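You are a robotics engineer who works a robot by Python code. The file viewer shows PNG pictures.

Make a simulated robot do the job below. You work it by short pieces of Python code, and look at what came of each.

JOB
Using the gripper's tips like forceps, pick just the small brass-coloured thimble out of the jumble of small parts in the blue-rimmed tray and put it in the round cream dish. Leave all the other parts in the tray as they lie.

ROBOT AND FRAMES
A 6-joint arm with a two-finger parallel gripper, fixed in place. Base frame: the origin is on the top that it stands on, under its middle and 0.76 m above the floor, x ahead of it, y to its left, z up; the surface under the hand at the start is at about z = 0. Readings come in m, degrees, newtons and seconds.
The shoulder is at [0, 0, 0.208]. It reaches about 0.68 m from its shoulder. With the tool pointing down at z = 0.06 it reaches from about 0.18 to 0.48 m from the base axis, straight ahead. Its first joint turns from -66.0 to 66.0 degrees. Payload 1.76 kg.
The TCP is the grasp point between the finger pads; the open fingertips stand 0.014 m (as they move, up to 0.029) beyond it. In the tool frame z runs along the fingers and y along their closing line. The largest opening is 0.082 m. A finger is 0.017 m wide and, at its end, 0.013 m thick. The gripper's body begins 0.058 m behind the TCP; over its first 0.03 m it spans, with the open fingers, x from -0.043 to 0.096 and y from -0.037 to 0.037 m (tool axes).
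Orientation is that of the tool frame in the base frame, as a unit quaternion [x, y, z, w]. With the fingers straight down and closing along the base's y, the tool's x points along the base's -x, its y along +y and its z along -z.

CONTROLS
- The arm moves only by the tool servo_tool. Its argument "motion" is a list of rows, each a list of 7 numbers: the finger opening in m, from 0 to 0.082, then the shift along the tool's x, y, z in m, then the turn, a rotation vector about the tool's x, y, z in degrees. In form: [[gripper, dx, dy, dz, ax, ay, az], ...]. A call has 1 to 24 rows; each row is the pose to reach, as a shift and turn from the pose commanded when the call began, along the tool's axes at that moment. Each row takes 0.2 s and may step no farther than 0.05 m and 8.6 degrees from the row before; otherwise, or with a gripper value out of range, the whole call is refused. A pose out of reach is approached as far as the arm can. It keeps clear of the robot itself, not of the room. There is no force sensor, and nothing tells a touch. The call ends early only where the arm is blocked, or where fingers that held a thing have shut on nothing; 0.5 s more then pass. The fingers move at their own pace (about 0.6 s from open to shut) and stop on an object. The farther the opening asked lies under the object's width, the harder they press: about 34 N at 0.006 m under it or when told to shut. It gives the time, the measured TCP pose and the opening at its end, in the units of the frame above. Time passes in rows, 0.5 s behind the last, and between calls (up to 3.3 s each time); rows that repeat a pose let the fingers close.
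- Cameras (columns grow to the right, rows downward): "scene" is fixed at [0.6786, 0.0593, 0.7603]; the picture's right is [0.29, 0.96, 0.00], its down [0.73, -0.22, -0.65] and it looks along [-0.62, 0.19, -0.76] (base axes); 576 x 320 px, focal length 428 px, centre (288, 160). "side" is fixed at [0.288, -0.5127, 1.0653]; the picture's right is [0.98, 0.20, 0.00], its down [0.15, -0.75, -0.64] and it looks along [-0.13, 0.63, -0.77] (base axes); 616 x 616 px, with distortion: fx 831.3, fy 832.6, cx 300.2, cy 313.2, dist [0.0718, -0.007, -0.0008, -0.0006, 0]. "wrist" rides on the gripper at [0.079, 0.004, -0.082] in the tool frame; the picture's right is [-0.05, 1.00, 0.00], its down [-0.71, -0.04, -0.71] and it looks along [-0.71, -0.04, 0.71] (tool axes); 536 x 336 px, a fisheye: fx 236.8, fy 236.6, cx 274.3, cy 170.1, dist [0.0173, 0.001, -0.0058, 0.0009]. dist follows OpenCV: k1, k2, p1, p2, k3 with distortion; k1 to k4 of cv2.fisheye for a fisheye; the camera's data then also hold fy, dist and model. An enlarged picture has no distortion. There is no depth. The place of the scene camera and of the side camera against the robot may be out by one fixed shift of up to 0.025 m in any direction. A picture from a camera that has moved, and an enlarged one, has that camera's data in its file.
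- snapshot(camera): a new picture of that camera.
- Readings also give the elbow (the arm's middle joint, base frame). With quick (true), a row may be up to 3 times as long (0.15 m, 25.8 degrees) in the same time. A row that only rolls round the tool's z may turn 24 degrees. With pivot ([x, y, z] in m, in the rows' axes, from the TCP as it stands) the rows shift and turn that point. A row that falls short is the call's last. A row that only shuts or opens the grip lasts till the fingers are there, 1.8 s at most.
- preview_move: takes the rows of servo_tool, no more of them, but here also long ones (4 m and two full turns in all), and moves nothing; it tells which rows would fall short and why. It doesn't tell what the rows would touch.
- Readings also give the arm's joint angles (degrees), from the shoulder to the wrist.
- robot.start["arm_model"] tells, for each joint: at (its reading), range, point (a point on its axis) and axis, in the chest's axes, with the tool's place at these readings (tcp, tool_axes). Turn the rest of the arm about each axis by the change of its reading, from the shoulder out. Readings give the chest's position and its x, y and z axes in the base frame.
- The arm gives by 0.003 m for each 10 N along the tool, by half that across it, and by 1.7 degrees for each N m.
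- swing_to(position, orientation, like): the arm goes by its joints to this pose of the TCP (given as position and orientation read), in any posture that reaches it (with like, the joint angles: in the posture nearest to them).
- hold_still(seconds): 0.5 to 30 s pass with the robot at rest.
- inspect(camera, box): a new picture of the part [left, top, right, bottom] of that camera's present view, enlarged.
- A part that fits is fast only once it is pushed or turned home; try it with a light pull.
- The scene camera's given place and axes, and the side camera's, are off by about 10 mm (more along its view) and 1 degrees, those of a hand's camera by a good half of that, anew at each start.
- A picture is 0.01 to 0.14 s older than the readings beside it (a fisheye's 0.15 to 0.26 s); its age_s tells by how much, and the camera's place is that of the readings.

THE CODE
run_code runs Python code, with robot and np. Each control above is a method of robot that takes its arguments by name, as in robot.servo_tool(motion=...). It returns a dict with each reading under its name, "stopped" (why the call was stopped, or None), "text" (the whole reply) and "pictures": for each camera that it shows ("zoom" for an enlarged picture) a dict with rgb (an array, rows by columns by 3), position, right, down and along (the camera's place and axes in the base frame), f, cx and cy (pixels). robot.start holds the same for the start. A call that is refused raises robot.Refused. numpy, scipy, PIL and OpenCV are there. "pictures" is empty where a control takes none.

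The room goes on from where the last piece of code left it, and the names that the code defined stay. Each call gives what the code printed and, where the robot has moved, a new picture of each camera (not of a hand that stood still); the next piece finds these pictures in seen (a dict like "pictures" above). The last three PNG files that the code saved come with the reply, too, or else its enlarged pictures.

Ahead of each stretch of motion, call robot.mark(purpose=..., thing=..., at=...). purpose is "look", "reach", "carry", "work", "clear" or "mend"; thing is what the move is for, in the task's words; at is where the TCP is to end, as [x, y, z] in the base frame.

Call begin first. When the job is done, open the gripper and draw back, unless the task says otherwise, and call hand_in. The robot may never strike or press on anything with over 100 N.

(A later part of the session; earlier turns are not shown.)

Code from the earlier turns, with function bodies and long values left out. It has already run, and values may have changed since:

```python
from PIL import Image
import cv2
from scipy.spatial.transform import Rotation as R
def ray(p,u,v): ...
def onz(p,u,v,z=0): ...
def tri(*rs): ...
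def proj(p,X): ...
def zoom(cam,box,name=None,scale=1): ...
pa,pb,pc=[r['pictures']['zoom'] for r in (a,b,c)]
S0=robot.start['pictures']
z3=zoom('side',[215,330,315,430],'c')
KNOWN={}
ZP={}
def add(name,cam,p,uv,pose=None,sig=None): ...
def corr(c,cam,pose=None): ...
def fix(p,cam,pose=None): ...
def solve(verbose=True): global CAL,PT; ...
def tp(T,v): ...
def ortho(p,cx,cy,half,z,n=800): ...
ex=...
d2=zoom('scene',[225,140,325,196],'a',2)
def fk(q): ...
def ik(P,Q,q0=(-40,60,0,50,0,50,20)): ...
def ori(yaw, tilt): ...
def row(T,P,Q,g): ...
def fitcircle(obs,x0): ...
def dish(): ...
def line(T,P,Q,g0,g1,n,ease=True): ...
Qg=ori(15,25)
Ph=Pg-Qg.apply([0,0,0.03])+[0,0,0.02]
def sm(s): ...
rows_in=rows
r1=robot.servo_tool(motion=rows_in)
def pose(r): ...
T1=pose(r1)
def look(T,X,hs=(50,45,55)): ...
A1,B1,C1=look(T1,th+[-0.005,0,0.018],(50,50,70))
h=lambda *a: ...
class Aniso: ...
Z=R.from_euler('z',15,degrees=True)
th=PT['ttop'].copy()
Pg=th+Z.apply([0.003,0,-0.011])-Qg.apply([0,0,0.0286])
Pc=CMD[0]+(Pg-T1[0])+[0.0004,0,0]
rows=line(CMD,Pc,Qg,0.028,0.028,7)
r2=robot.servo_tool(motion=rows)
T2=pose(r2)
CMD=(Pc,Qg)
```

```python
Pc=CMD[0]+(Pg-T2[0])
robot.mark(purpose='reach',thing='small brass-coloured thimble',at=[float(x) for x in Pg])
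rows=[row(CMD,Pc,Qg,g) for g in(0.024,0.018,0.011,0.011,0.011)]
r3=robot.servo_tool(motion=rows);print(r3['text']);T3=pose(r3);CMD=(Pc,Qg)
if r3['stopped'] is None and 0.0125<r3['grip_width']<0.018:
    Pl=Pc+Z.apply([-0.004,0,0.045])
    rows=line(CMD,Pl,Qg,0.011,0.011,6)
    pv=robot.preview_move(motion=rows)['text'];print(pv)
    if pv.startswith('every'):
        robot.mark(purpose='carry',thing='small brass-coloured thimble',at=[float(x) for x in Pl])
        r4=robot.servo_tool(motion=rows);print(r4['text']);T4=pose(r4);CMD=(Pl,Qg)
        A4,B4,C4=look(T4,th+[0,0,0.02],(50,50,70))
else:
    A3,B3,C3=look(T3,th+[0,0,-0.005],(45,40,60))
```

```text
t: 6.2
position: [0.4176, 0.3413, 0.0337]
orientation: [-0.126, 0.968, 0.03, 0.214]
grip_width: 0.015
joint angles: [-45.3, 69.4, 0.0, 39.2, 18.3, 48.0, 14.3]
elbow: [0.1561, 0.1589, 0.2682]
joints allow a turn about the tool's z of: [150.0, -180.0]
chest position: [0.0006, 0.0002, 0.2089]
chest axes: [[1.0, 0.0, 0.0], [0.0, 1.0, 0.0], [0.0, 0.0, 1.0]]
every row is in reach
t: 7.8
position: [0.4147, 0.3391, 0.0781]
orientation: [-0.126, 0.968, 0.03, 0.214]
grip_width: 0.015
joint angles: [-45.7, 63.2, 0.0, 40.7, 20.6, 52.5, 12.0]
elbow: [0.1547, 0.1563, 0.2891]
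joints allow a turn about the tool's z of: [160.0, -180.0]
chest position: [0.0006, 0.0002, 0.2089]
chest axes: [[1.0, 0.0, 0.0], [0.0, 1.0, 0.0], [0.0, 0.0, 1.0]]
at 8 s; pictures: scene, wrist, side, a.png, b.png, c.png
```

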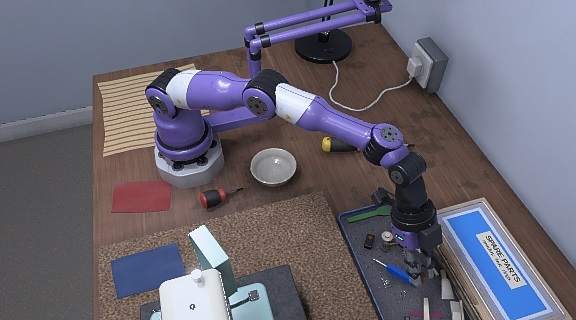

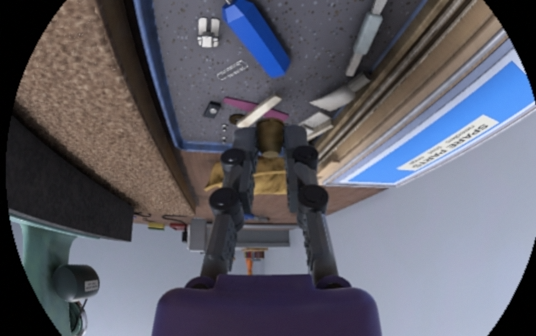

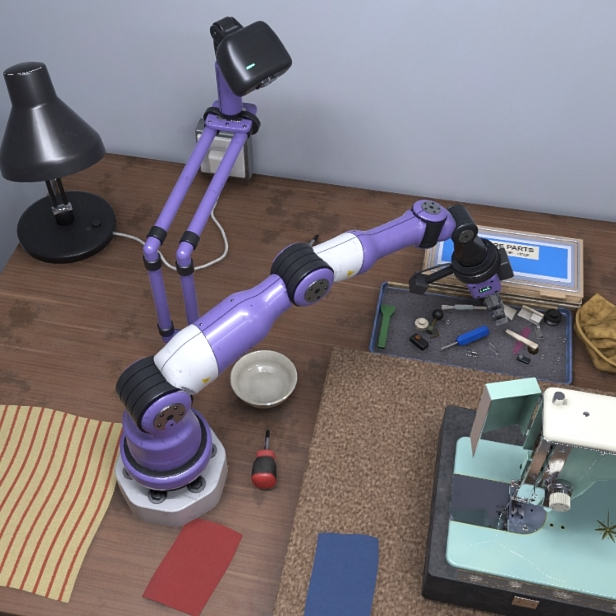

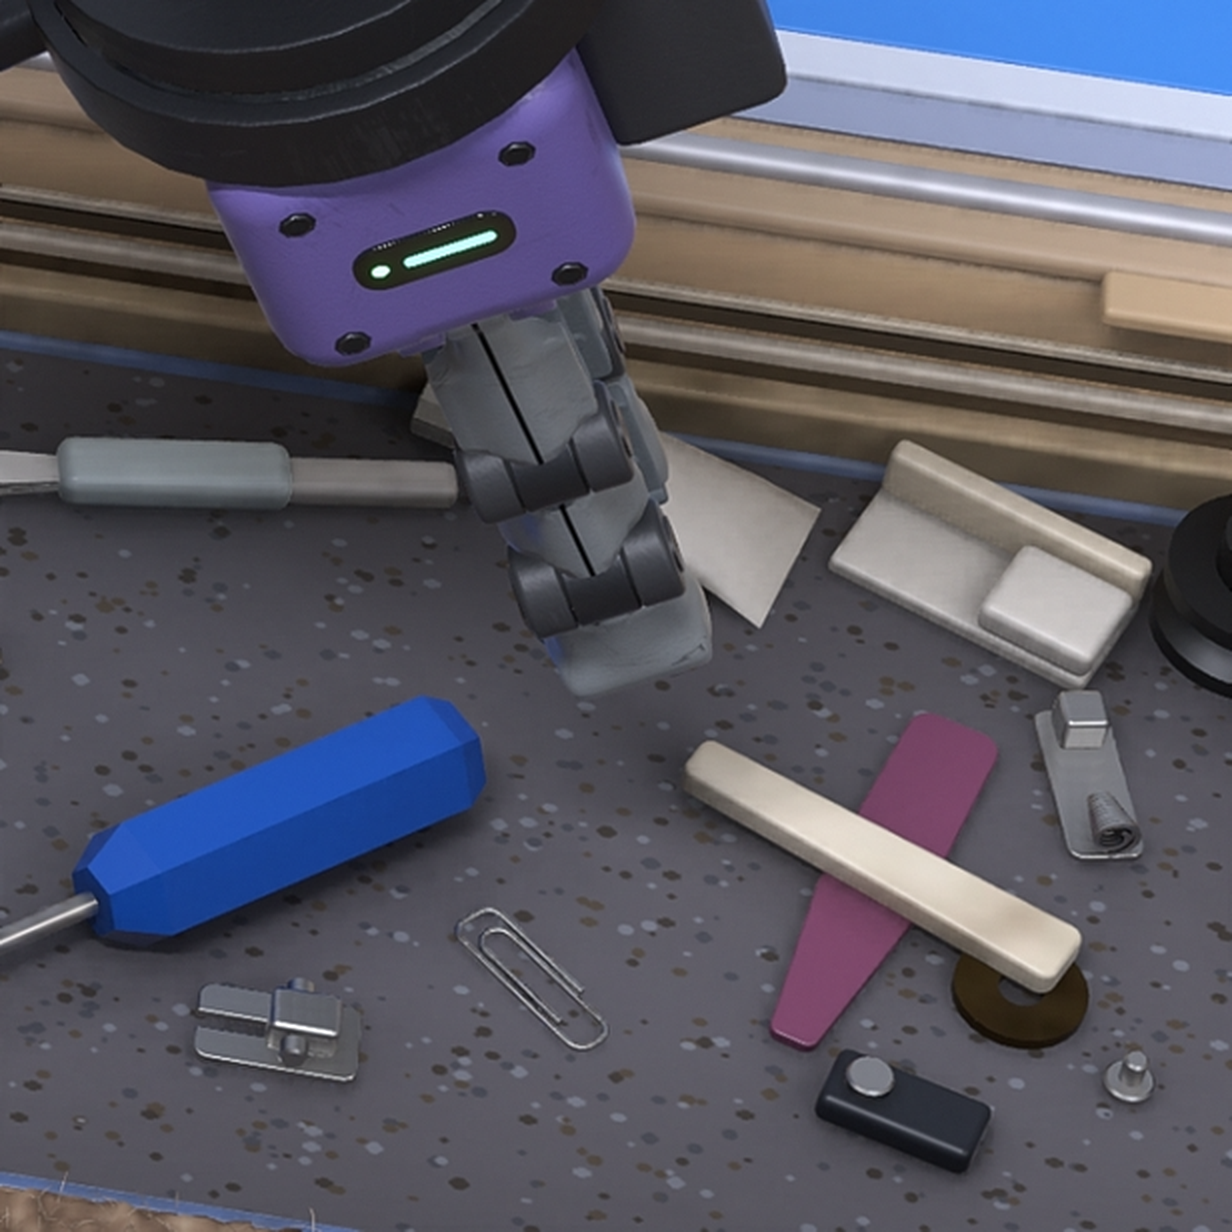

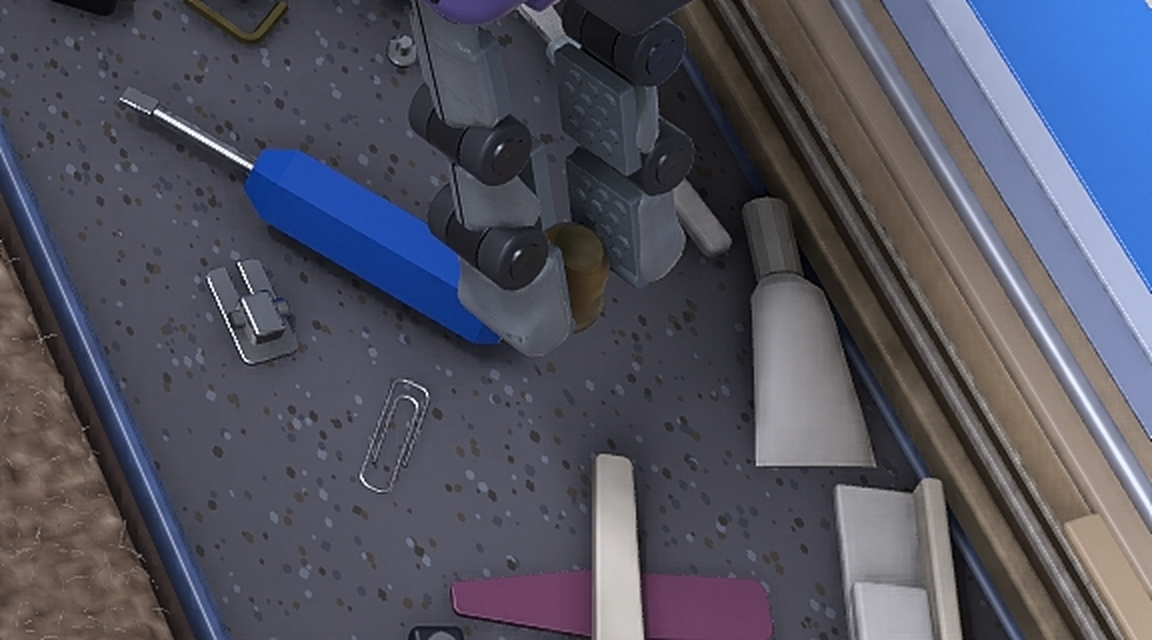

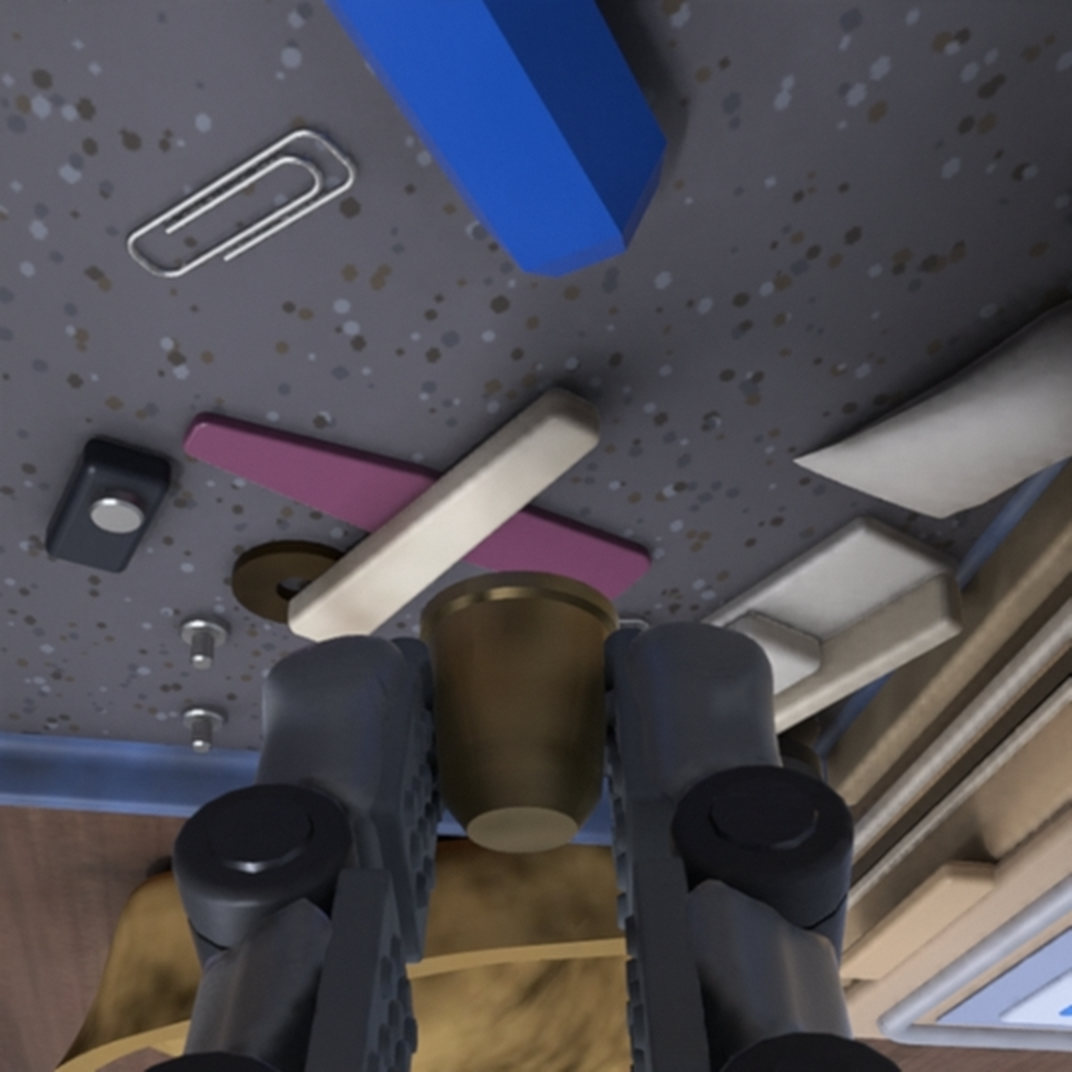

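```python
top_t=T4[1].inv().apply(tri(ray(fix(B4,'scene'),*h(580,249)),ray(fix(C4,'wrist',T4),*h(523,829)))[0]-T4[0])
print('top in tool',top_t, T3[1].inv().apply(th-T3[0]))
bot_t=top_t+Qg.inv().apply([0,0,-0.019])
Qd=ori(148,25);D=np.array([0.0895,0.1703,0.007])
Pd=D-Qd.apply(bot_t);Pdh=Pd+[0,0,0.022];print(Pd)
n=22;rows=[];q=np.array(r4['joint angles']) if 'joint angles' in r4 else np.array([-45.7,63.2,0,40.7,20.6,52.5,12])
b0,b3=CMD[0],Pdh;b1=b0+[-0.07,-0.035,0.03];b2=b3+[0.025,0.005,0.075]
for i in range(1,n+1):
    s=sm(i/n);P=(1-s)**3*b0+3*s*(1-s)**2*b1+3*s*s*(1-s)*b2+s**3*b3
    t=i/n;w=0.55*sm(t)+0.45*t
    Q=ori(15+133*w,25);rows.append(row(CMD,P,Q,0.011));q,e=ik(P,Q,q);print(P,(P+Q.apply(bot_t)),q,e,P+Q.apply([0.096,0,-0.07]))
print(robot.preview_move(motion=rows)['text']);rows_c=rows
print(robot.preview_move(motion=rows+[row(CMD,Pd-[0,0,0.004],Qd,0.011)])['text'])
```

```text
top in tool [-0.0028 -0.0001  0.0156] [-0.0027  0.0004  0.0171]
[0.0972 0.1653 0.039 ]
[0.4134 0.3398 0.0797] [0.4221 0.3425 0.0477] [-45.1  61.5   0.   43.7  17.7  50.9  10.9] 0.03 [0.3025 0.3035 0.1026]
[0.41   0.338  0.0811] [0.4186 0.3414 0.0491] [-44.2  58.5   0.   48.9  14.   48.4   9.8] 0.01 [0.3019 0.2945 0.1039]
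[0.4041 0.335  0.0833] [0.4123 0.3389 0.0513] [-43.2  54.9   0.   55.   10.   45.6   8.1] 0.0 [0.2997 0.283  0.1061]
[0.3951 0.3302 0.0863] [0.403  0.3349 0.0543] [-42.1  50.7   0.   61.9   6.   42.6   5.4] 0.0 [0.2959 0.2689 0.1091]
[0.3826 0.3234 0.0899] [0.39   0.3289 0.0579] [-41.   46.    0.   69.5   1.9  39.6   1.9] 0.0 [0.2902 0.2524 0.1128]
[0.3664 0.3144 0.094 ] [0.3731 0.3207 0.062 ] [-39.7  40.8   0.   77.5  -2.3  36.7  -2.5] 0.0 [0.2825 0.2335 0.1168]
[0.3464 0.3031 0.0982] [0.3523 0.3102 0.0662] [-38.2  35.3   0.   85.9  -6.4  34.2  -7.8] 0.0 [0.2727 0.2127 0.1211]
[0.3228 0.2897 0.1022] [0.3277 0.2975 0.0703] [-36.7  29.6   0.   94.4 -10.5  32.2 -14. ] 0.0 [0.2612 0.1907 0.1251]
[0.2963 0.2746 0.1057] [0.3002 0.2829 0.0738] [-35.   23.8   0.  102.7 -14.6  30.8 -20.8] 0.0 [0.2484 0.1683 0.1286]
[0.268  0.2582 0.1083] [0.2707 0.267  0.0763] [-33.1  18.1   0.  110.7 -18.5  30.3 -28.1] 0.0 [0.235  0.1464 0.1311]
[0.239  0.2416 0.1095] [0.2404 0.2506 0.0775] [-31.2  12.7   0.  118.1 -22.2  30.6 -35.8] 0.0 [0.2217 0.1263 0.1323]
[0.2106 0.2253 0.1091] [0.2109 0.2345 0.0771] [-29.3   8.    0.  124.8 -25.4  31.5 -43.7] 0.0 [0.2095 0.1088 0.132 ]
[0.1843 0.2104 0.107 ] [0.1832 0.2195 0.075 ] [-27.5   4.2   0.  130.5 -28.2  32.8 -51.7] 0.0 [0.199  0.0947 0.1298]
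[0.161  0.1973 0.1031] [0.1587 0.2062 0.0712] [-26.1   1.4   0.  135.1 -30.1  34.3 -59.5] 0.0 [0.1909 0.0846 0.126 ]
[0.1414 0.1866 0.0977] [0.1381 0.1951 0.0658] [-25.1  -0.1   0.  138.7 -31.3  35.7 -67.2] 0.0 [0.1854 0.0786 0.1206]
[0.126  0.1783 0.0912] [0.1216 0.1864 0.0592] [-24.8  -0.4   0.  141.2 -31.7  36.7 -74.4] 0.0 [0.1826 0.0764 0.1141]
[0.1146 0.1726 0.0841] [0.1093 0.1801 0.0521] [-25.1   0.4   0.  142.6 -31.5  37.3 -81.1] 0.0 [0.1822 0.0776 0.1069]
[0.1067 0.1689 0.0769] [0.1008 0.1758 0.045 ] [-25.8   2.    0.  143.2 -30.9  37.6 -87. ] 0.0 [0.1837 0.0813 0.0998]
[0.1018 0.1668 0.0705] [0.0952 0.1732 0.0386] [-26.7   4.    0.  143.  -30.2  37.9 -92. ] 0.0 [0.1864 0.0866 0.0934]
[0.099  0.1658 0.0654] [0.0919 0.1717 0.0334] [-27.7   5.9   0.  142.3 -29.6  38.3 -96.2] 0.0 [0.1897 0.0925 0.0883]
[0.0976 0.1654 0.0621] [0.0902 0.1708 0.0301] [-28.5   7.5   0.  141.4 -29.1  38.9 -99.4] 0.0 [0.193  0.0984 0.085 ]
[0.0972 0.1653 0.061 ] [0.0895 0.1703 0.029 ] [ -29.2    8.5    0.   140.5  -28.9   39.9 -101.8] 0.0 [0.1961 0.1035 0.0838]
every row is in reach
every row is in reach
at 8 s; pictures: scene, wrist, side
```

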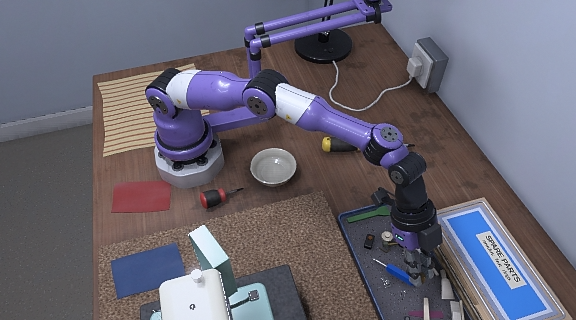

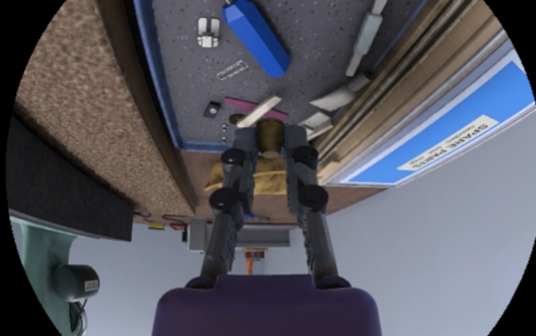

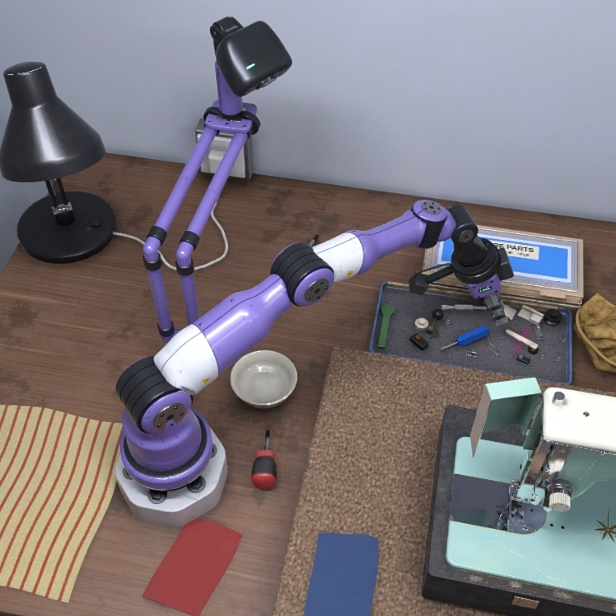

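```python
robot.mark(purpose='carry',thing='thimble to the round cream dish',at=[float(x) for x in Pd])
r5=robot.servo_tool(motion=rows_c);print(r5['text']);T5=pose(r5);CMD=(Pdh,Qd);print(T5[0]-Pdh)
A5,B5,C5=look(T5,D+[0,0,0.015],(50,50,110))
```

```text
t: 12.6
position: [0.0989, 0.1633, 0.0605]
orientation: [0.939, -0.268, -0.208, -0.061]
grip_width: 0.015
joint angles: [-28.8, 8.4, 0.0, 140.5, -28.8, 40.1, -102.3]
elbow: [0.0506, 0.028, 0.4324]
joints allow a turn about the tool's z of: [270.0, -70.0]
chest position: [0.0006, 0.0002, 0.2089]
chest axes: [[1.0, 0.0, 0.0], [0.0, 1.0, 0.0], [0.0, 0.0, 1.0]]
[ 0.0017 -0.002  -0.0005]
at 13 s; pictures: scene, wrist, side, a.png, b.png, c.png
```

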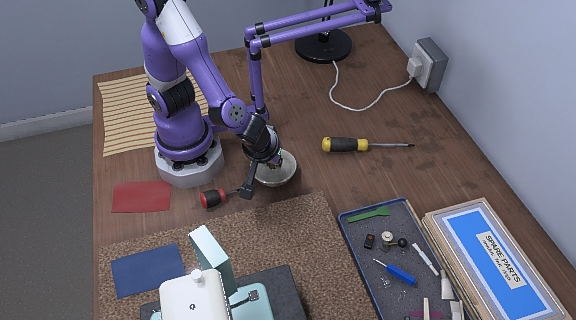

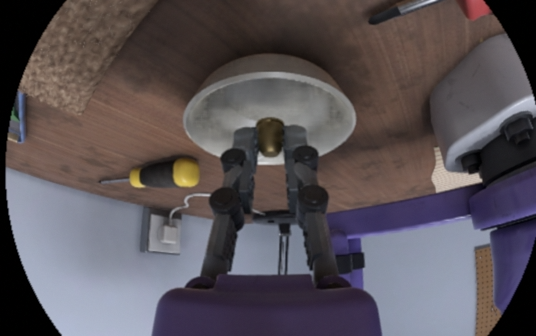

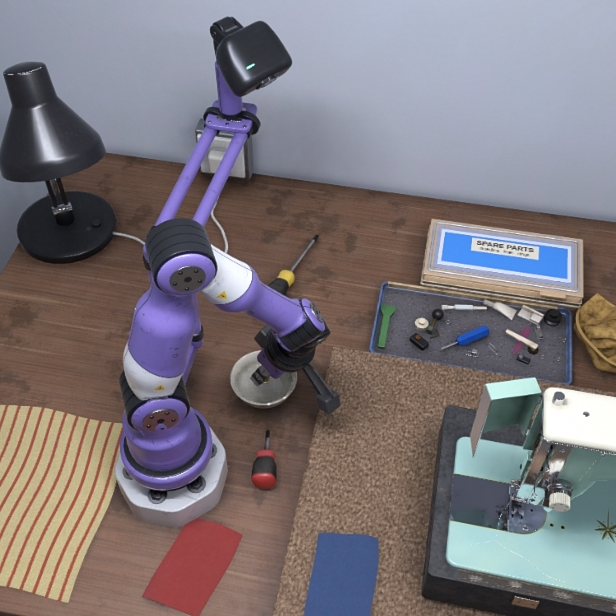

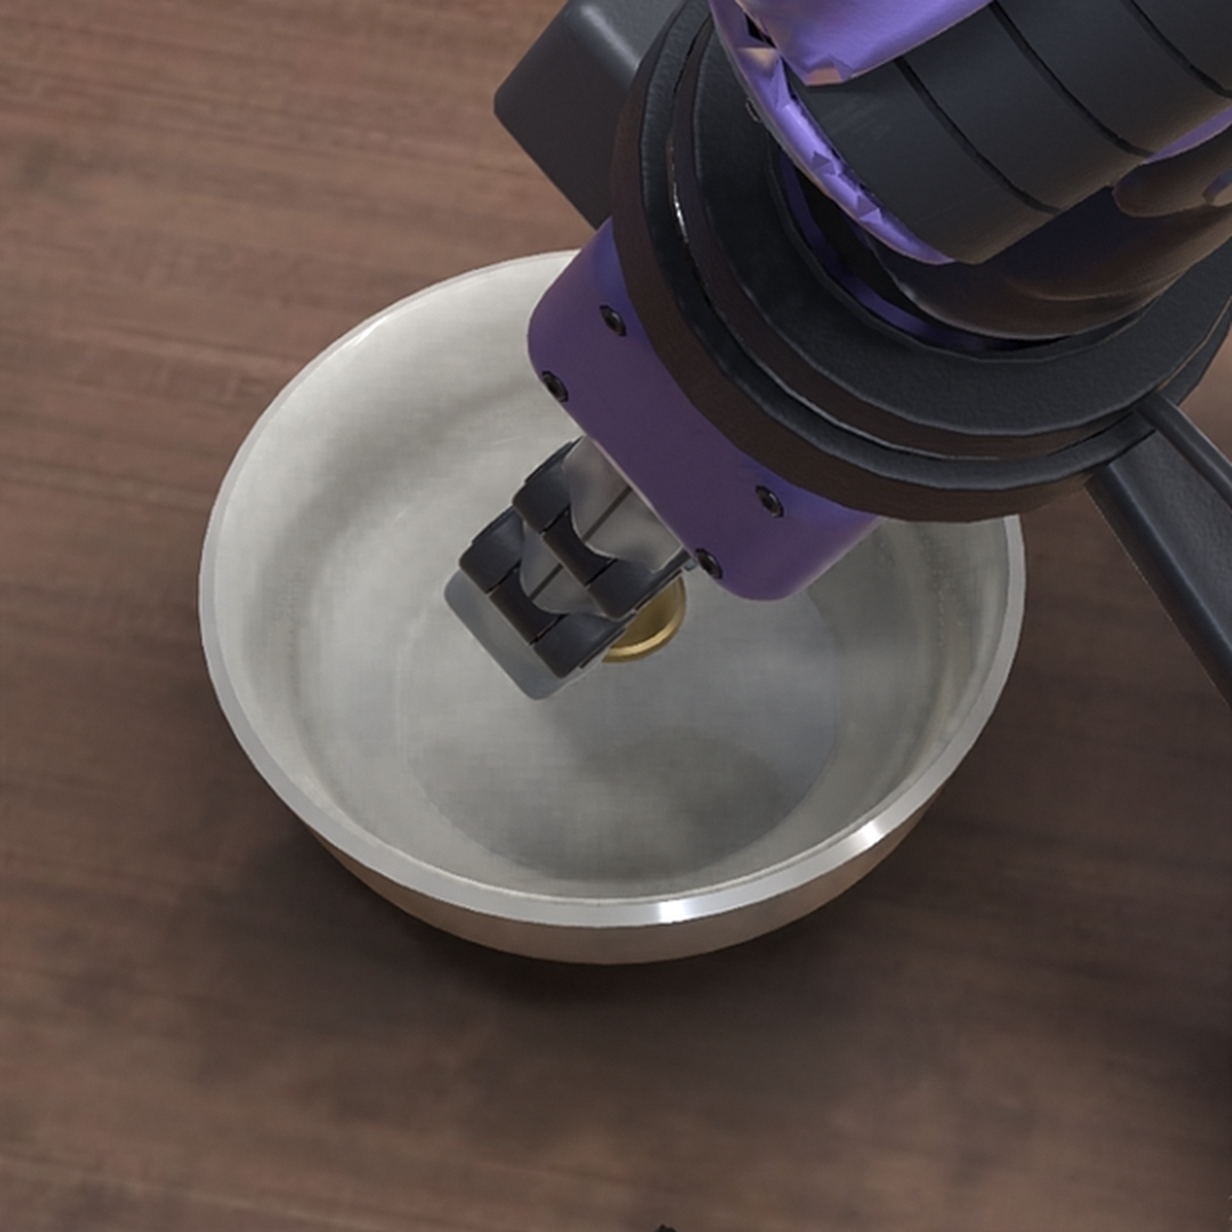

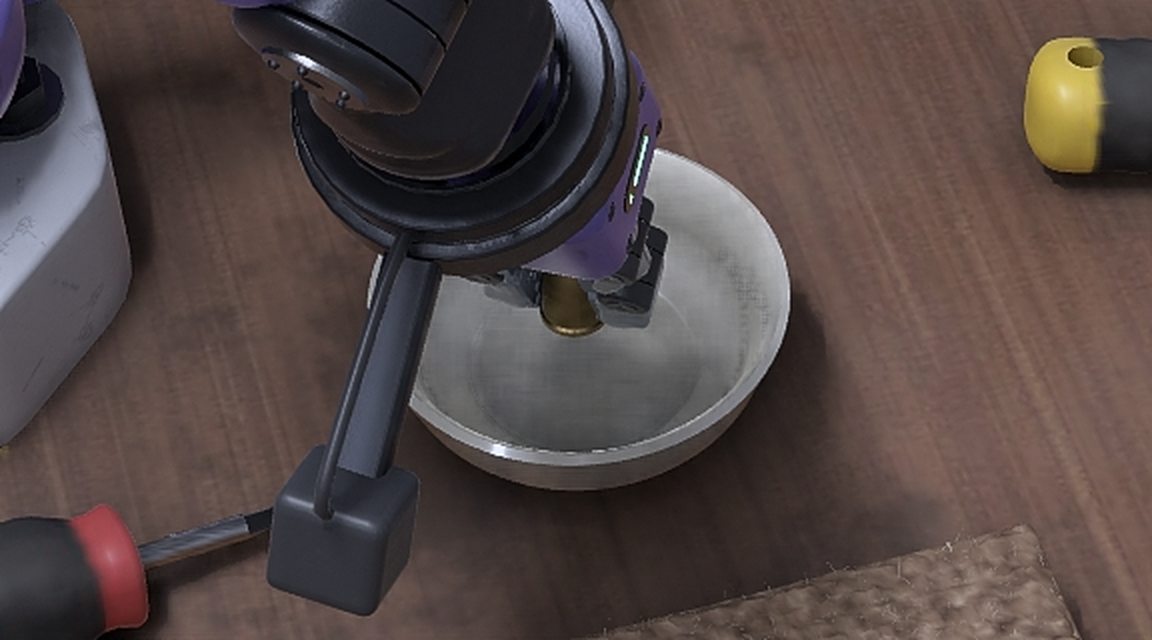

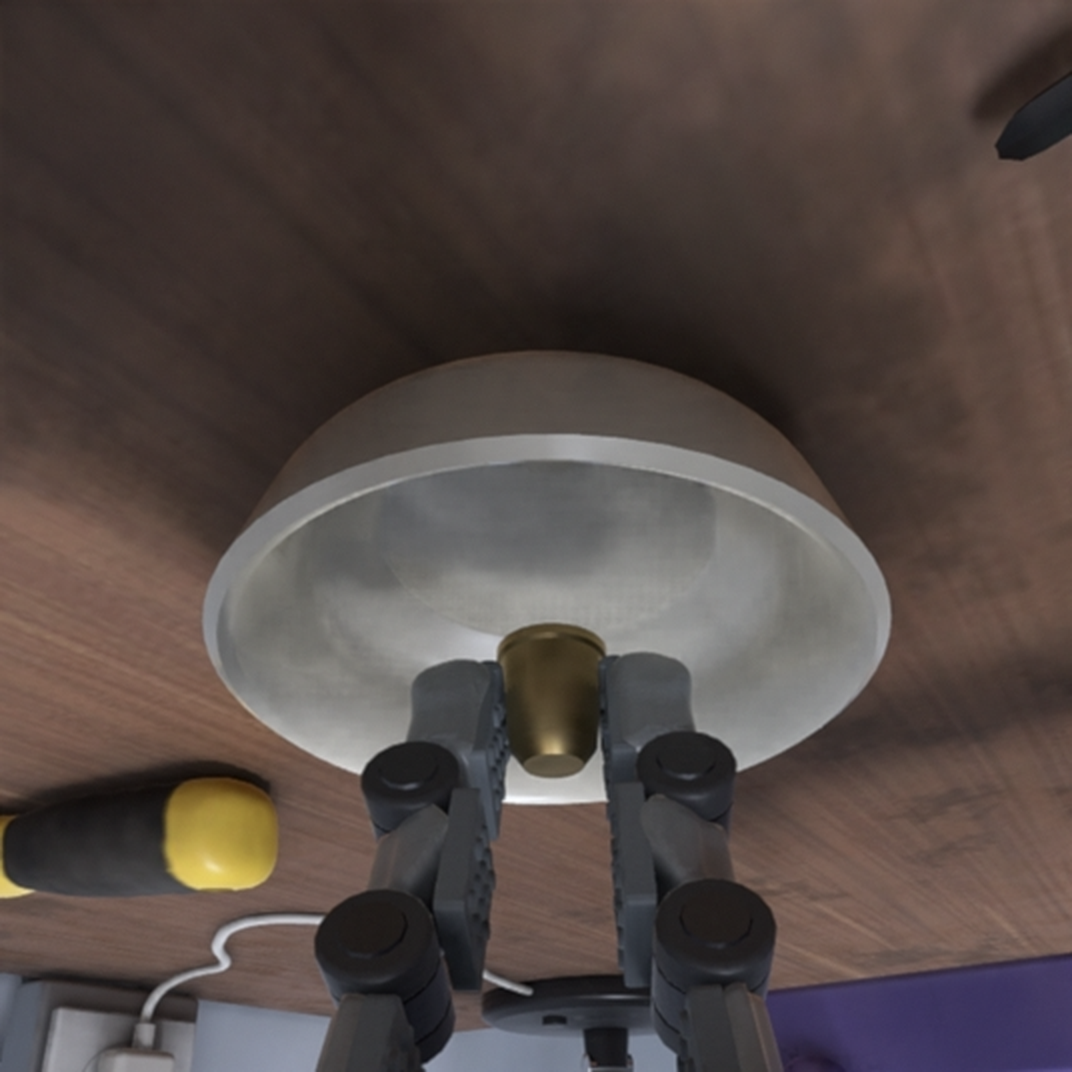

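```python
A,B,C=fix(A5,'side'),fix(B5,'scene'),fix(C5,'wrist',T5)
H=lambda L:np.array(L)/2-0.25
oA=(A,H([(397,712),(430,800),(500,855),(610,880),(730,853),(810,780),(838,690),(815,605)]))
oB=(B,H([(470,362),(483,408),(660,430),(692,390),(698,345),(675,300)]))
oC=(C,H([(377,530),(400,580),(450,620),(655,612),(700,570),(716,520),(485,632)]))
oZ=(fix(z3,'side'),[(305,254),(270,259),(340,259)]);oD=(fix(d2,'scene'),H([(600,263),(650,282)]))
print('floor fixed',fitcircle([oA,oB,oZ,oD],[0.09,0.17,0.005,0.027]))
print('floor all',fitcircle([oA,oB,oC,oZ,oD],[0.09,0.17,0.005,0.027]))
rA=(A,H([(198,600),(612,927),(1026,580),(580,250),(330,845),(900,838)]));rB=(B,H([(791,290),(580,465),(660,151),(410,402)]));rC=(C,H([(203,615),(545,433),(891,610),(550,804),(300,750),(800,738)]))
print('rim fixed',fitcircle([rA,rB],[0.09,0.17,0.03,0.05]),'all',fitcircle([rA,rB,rC],[0.09,0.17,0.03,0.05]))
tA=(A,H([(686,600),(675,636),(650,655),(615,662)]));tB=(B,H([(540,310),(550,329),(575,337),(597,331)]));tC=(C,H([(498,650),(520,629),(552,623),(585,628),(605,646)]))
print('thimble bottom',fitcircle([tA,tB],[0.09,0.17,0.03,0.009]),fitcircle([tA,tB,tC],[0.09,0.17,0.03,0.009]),tp(T5,bot_t))
```

```text
floor fixed (array([0.0884, 0.1713, 0.0044, 0.0277]), np.float64(0.001189791758227917))
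floor all (array([0.089 , 0.1704, 0.0066, 0.0278]), np.float64(0.0014336696449213891))
rim fixed (array([0.0889, 0.1708, 0.0293, 0.0501]), np.float64(0.0015023802252902146)) all (array([0.0901, 0.1693, 0.0331, 0.0501]), np.float64(0.001664219202898637))
thimble bottom (array([0.0901, 0.1691, 0.0264, 0.0082]), np.float64(0.0005948384006788047)) (array([0.0911, 0.1684, 0.0292, 0.0082]), np.float64(0.0013087471265390803)) [0.0912 0.1683 0.0285]
at 13 s; pictures: none, as the robot has not moved
```

```python
Pd2=CMD[0]+[0,0,-0.0222]
robot.mark(purpose='carry',thing='thimble to the round cream dish',at=[float(x) for x in Pd2])
r6=robot.servo_tool(motion=line(CMD,Pd2,Qd,0.011,0.011,5));print(r6['text']);T6=pose(r6);CMD=(Pd2,Qd);print(T6[0]-T5[0])
A6,B6,C6=look(T6,D+[0,0,0.008],(45,40,70))
```

```text
t: 13.8
position: [0.0979, 0.1661, 0.0396]
orientation: [0.939, -0.269, -0.206, -0.061]
grip_width: 0.015
joint angles: [-29.5, 13.7, 0.0, 141.0, -26.8, 34.6, -104.9]
elbow: [0.0681, 0.0369, 0.4246]
joints allow a turn about the tool's z of: [270.0, -60.0]
chest position: [0.0006, 0.0002, 0.2089]
chest axes: [[1.0, 0.0, 0.0], [0.0, 1.0, 0.0], [0.0, 0.0, 1.0]]
[-0.001   0.0028 -0.0209]
at 14 s; pictures: scene, wrist, side, a.png, b.png, c.png
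```

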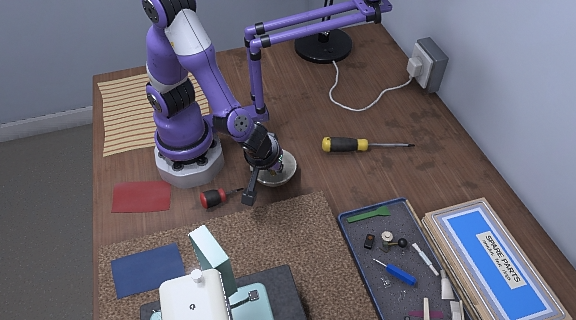

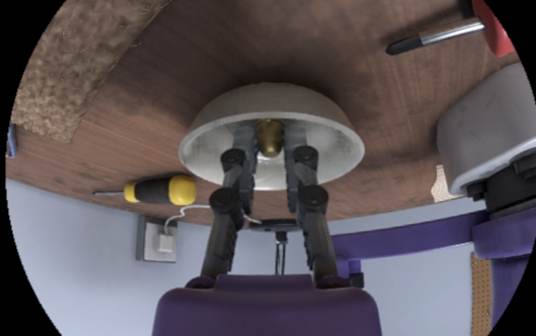

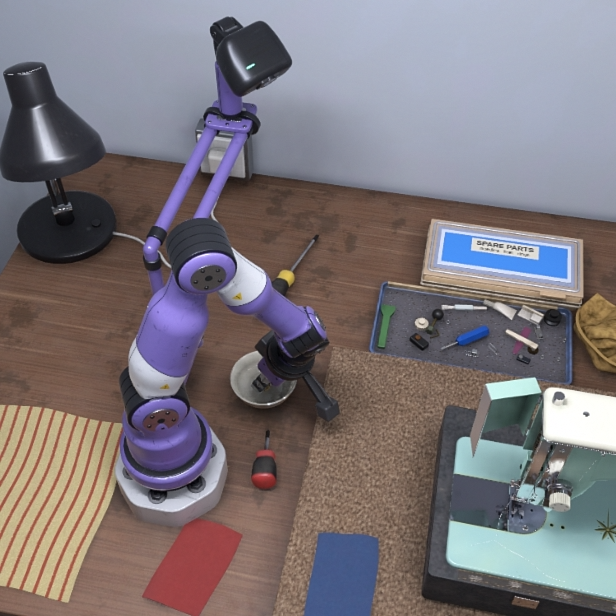

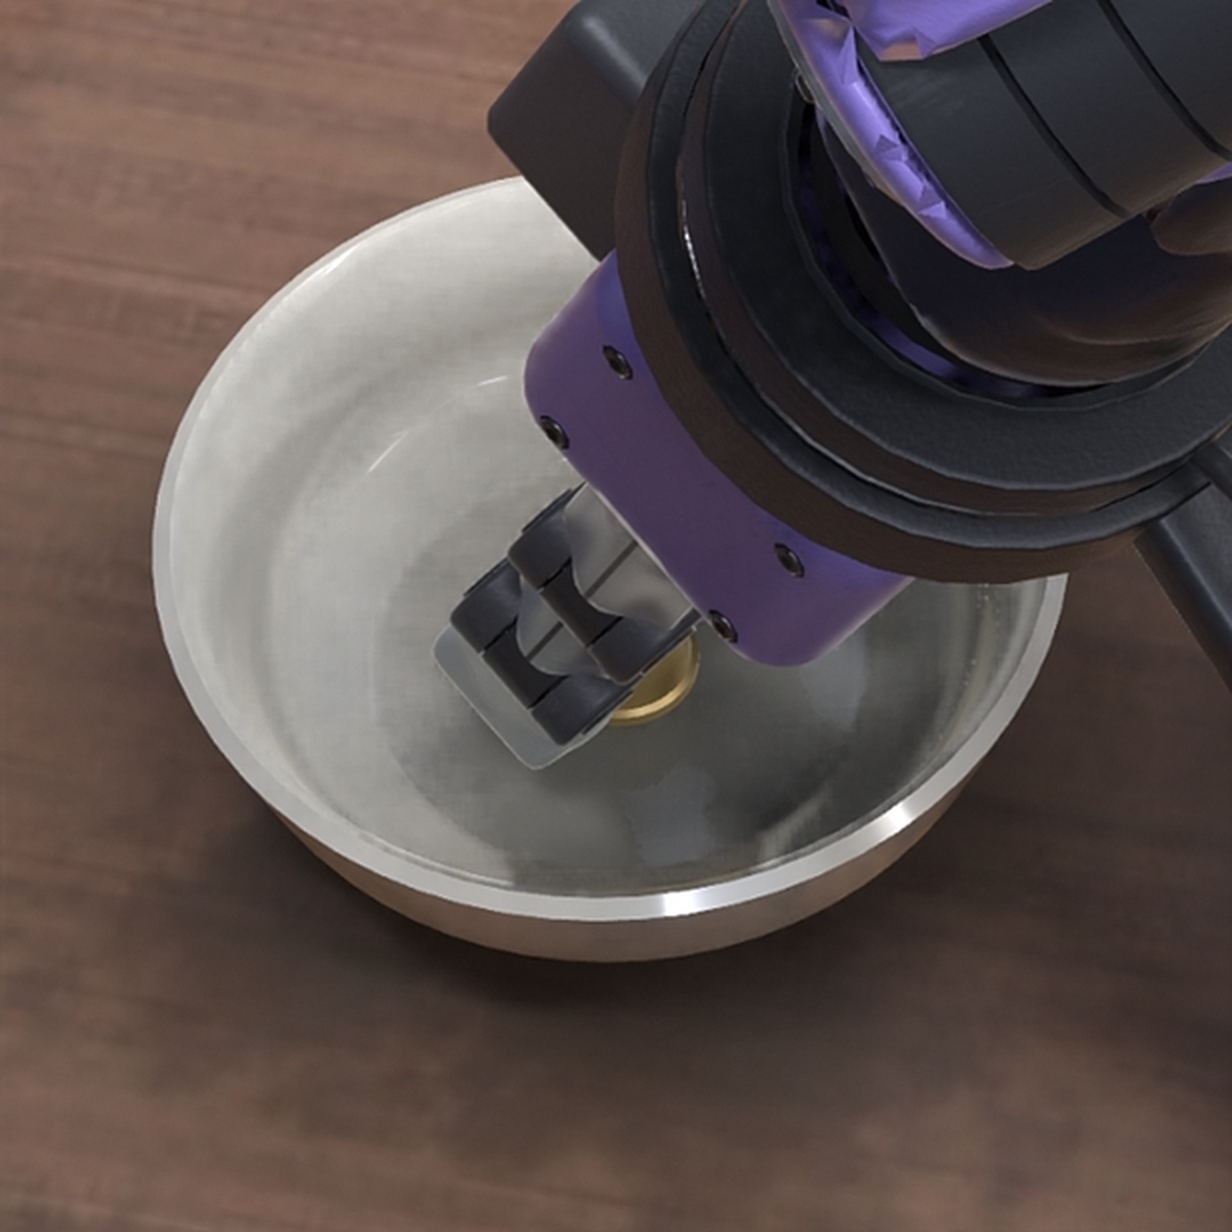

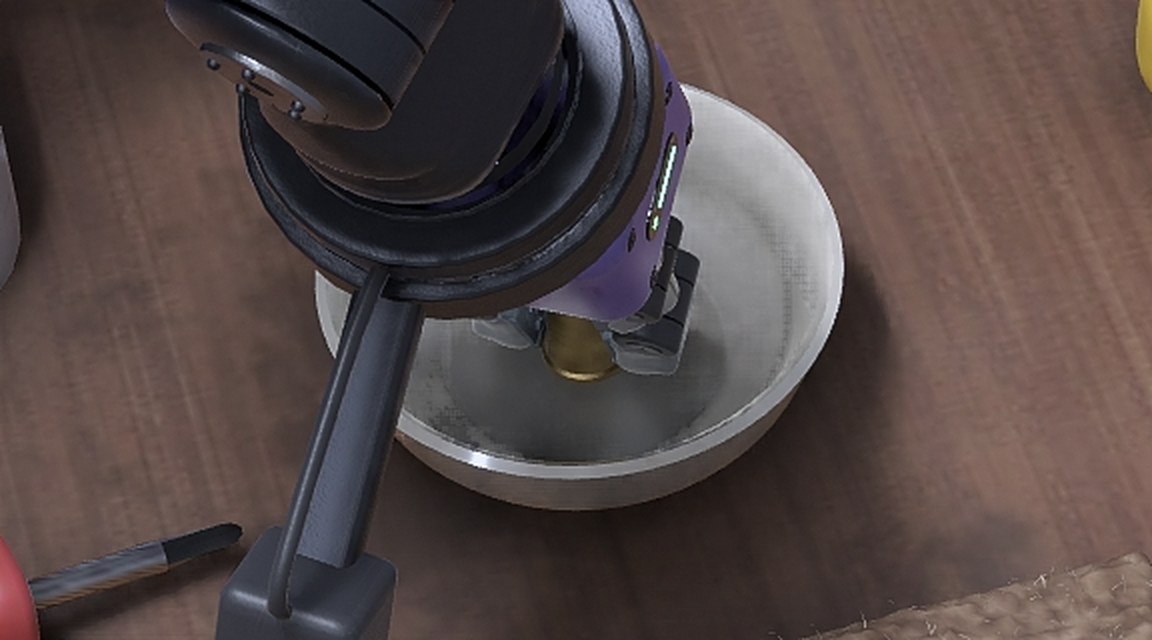

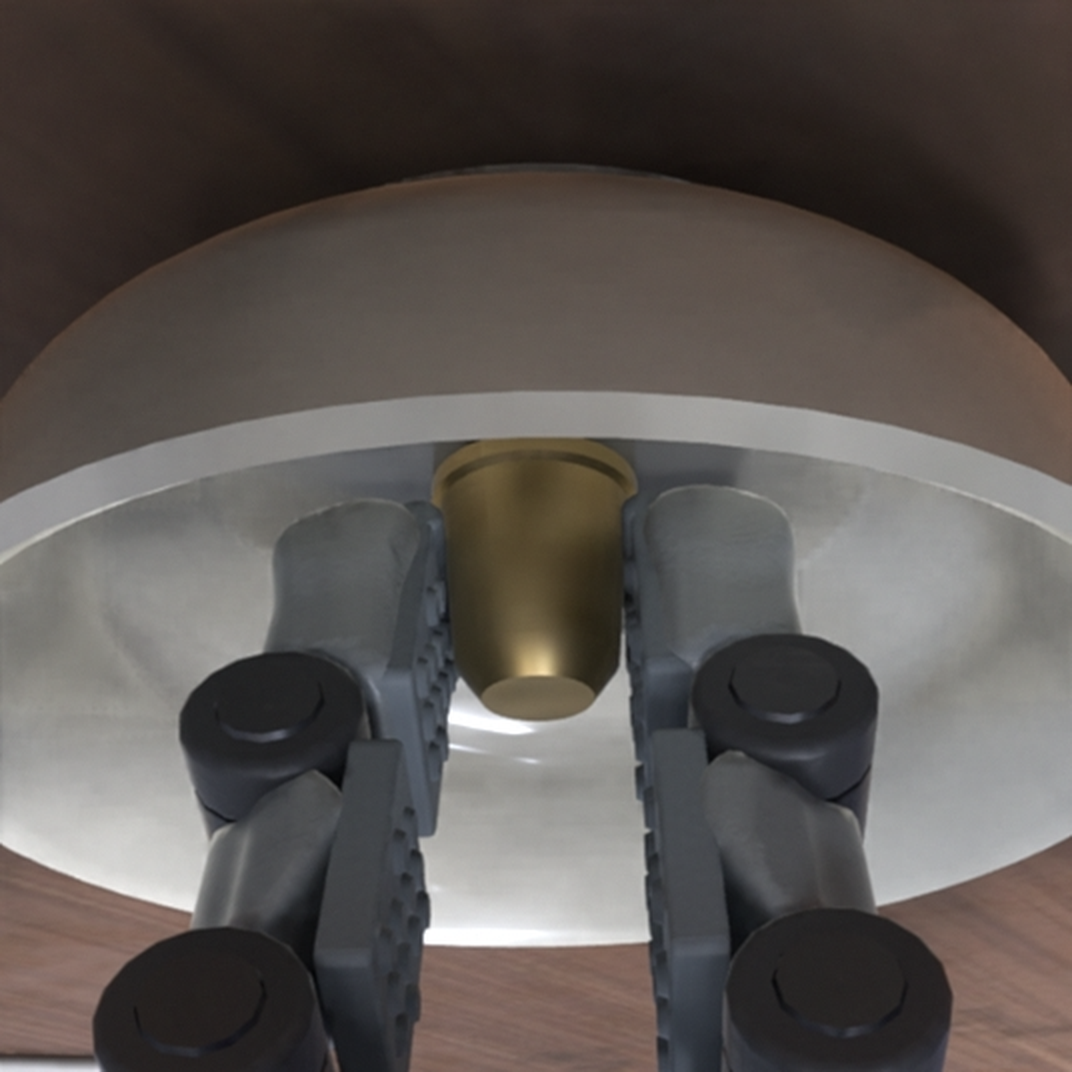

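```python
Pe=CMD[0]+[0.05,-0.01,0.11]
rows=[row(CMD,CMD[0]+[0,0,-0.0005],Qd,g) for g in(0.02,0.028,0.028,0.028)]
up=line(CMD,Pe,Qd,0.028,0.028,9)
for r_,g in zip(up,[0.028]*4+[0.04,0.06,0.082,0.082,0.082]):r_[0]=g
rows+=up
pv=robot.preview_move(motion=rows)['text'];print(pv)
if pv.startswith('every'):
    robot.mark(purpose='clear',thing='thimble in the round cream dish',at=[float(x) for x in Pe])
    r7=robot.servo_tool(motion=rows);print(r7['text']);CMD=(Pe,Qd)
    zoom('side',[215,330,315,430],'a');zoom('scene',[225,140,325,196],'b')
    n_=zoom('side',[420,280,580,390]);s_=robot.snapshot(camera='side')['pictures']['side']['rgb']
    cr=lambda im:cv2.resize(im[275:390,365:585],(616,322),interpolation=cv2.INTER_CUBIC)
    Image.fromarray(np.vstack([np.hstack([pa['rgb'],n_['rgb']]),np.hstack([cr(S0['side']['rgb']),cr(s_)])])).save('c.png')
```

```text
every row is in reach
t: 17.8
position: [0.1495, 0.1548, 0.1484]
orientation: [0.938, -0.271, -0.206, -0.063]
grip_width: 0.0821
joint angles: [-17.7, 2.6, 0.0, 122.0, -47.6, 63.9, -88.4]
elbow: [0.0362, 0.0081, 0.4378]
joints allow a turn about the tool's z of: [260.0, -80.0]
chest position: [0.0006, 0.0002, 0.2089]
chest axes: [[1.0, 0.0, 0.0], [0.0, 1.0, 0.0], [0.0, 0.0, 1.0]]
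at 18 s; pictures: scene, wrist, side, a.png, b.png, c.png
```

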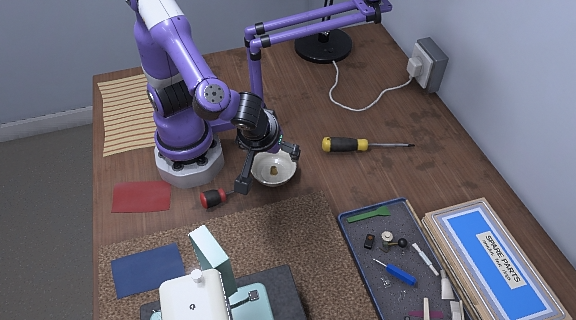

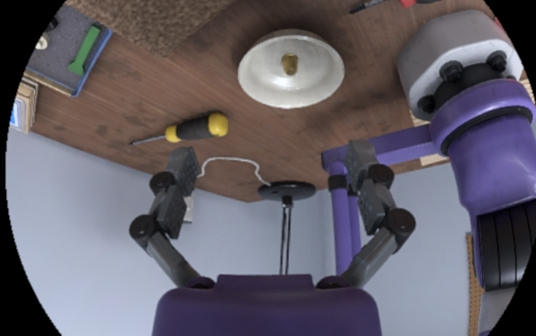

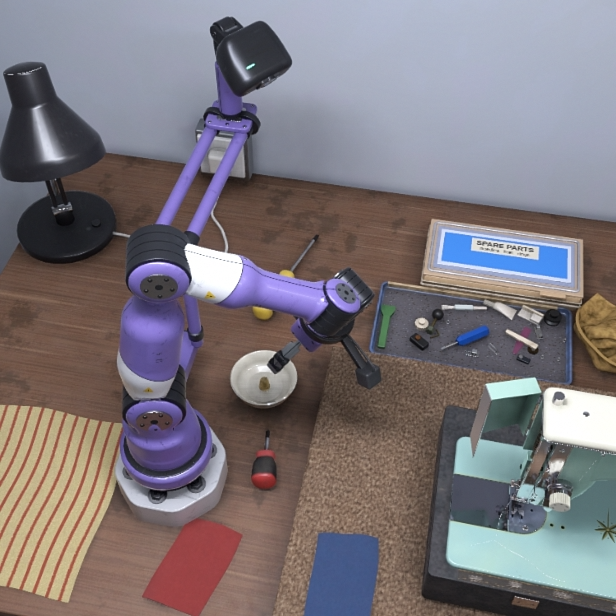

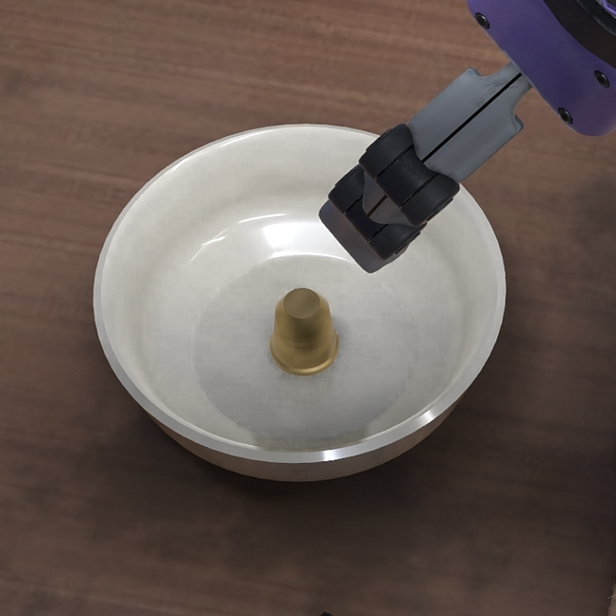

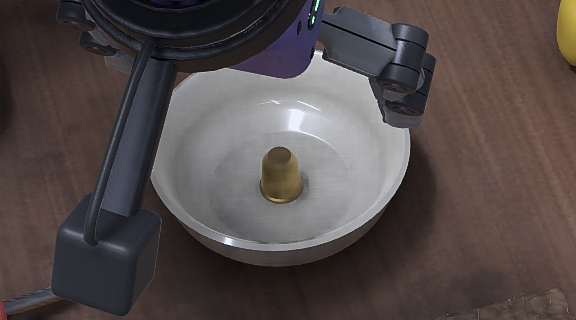

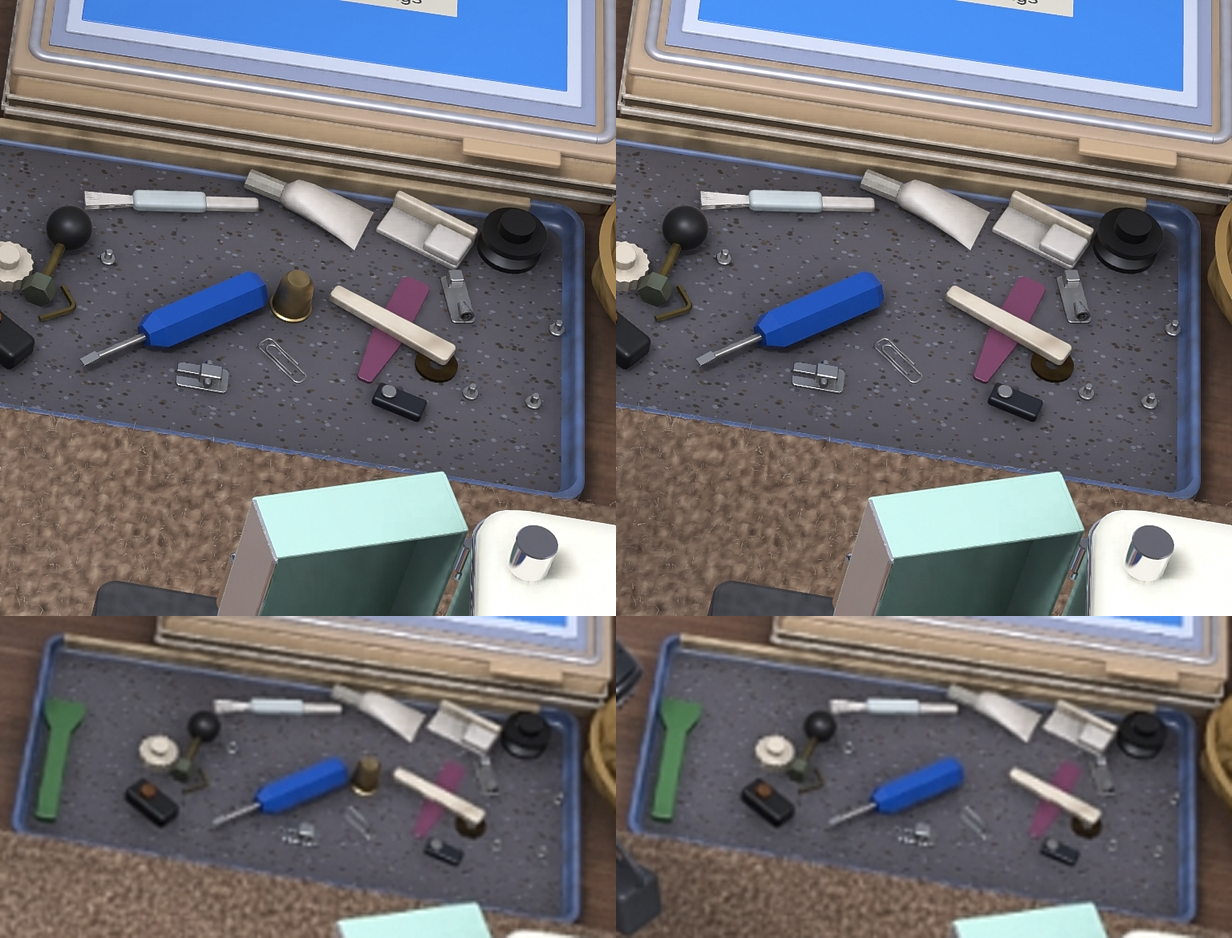

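Request:
hand_in()

```text
Handed in.
```

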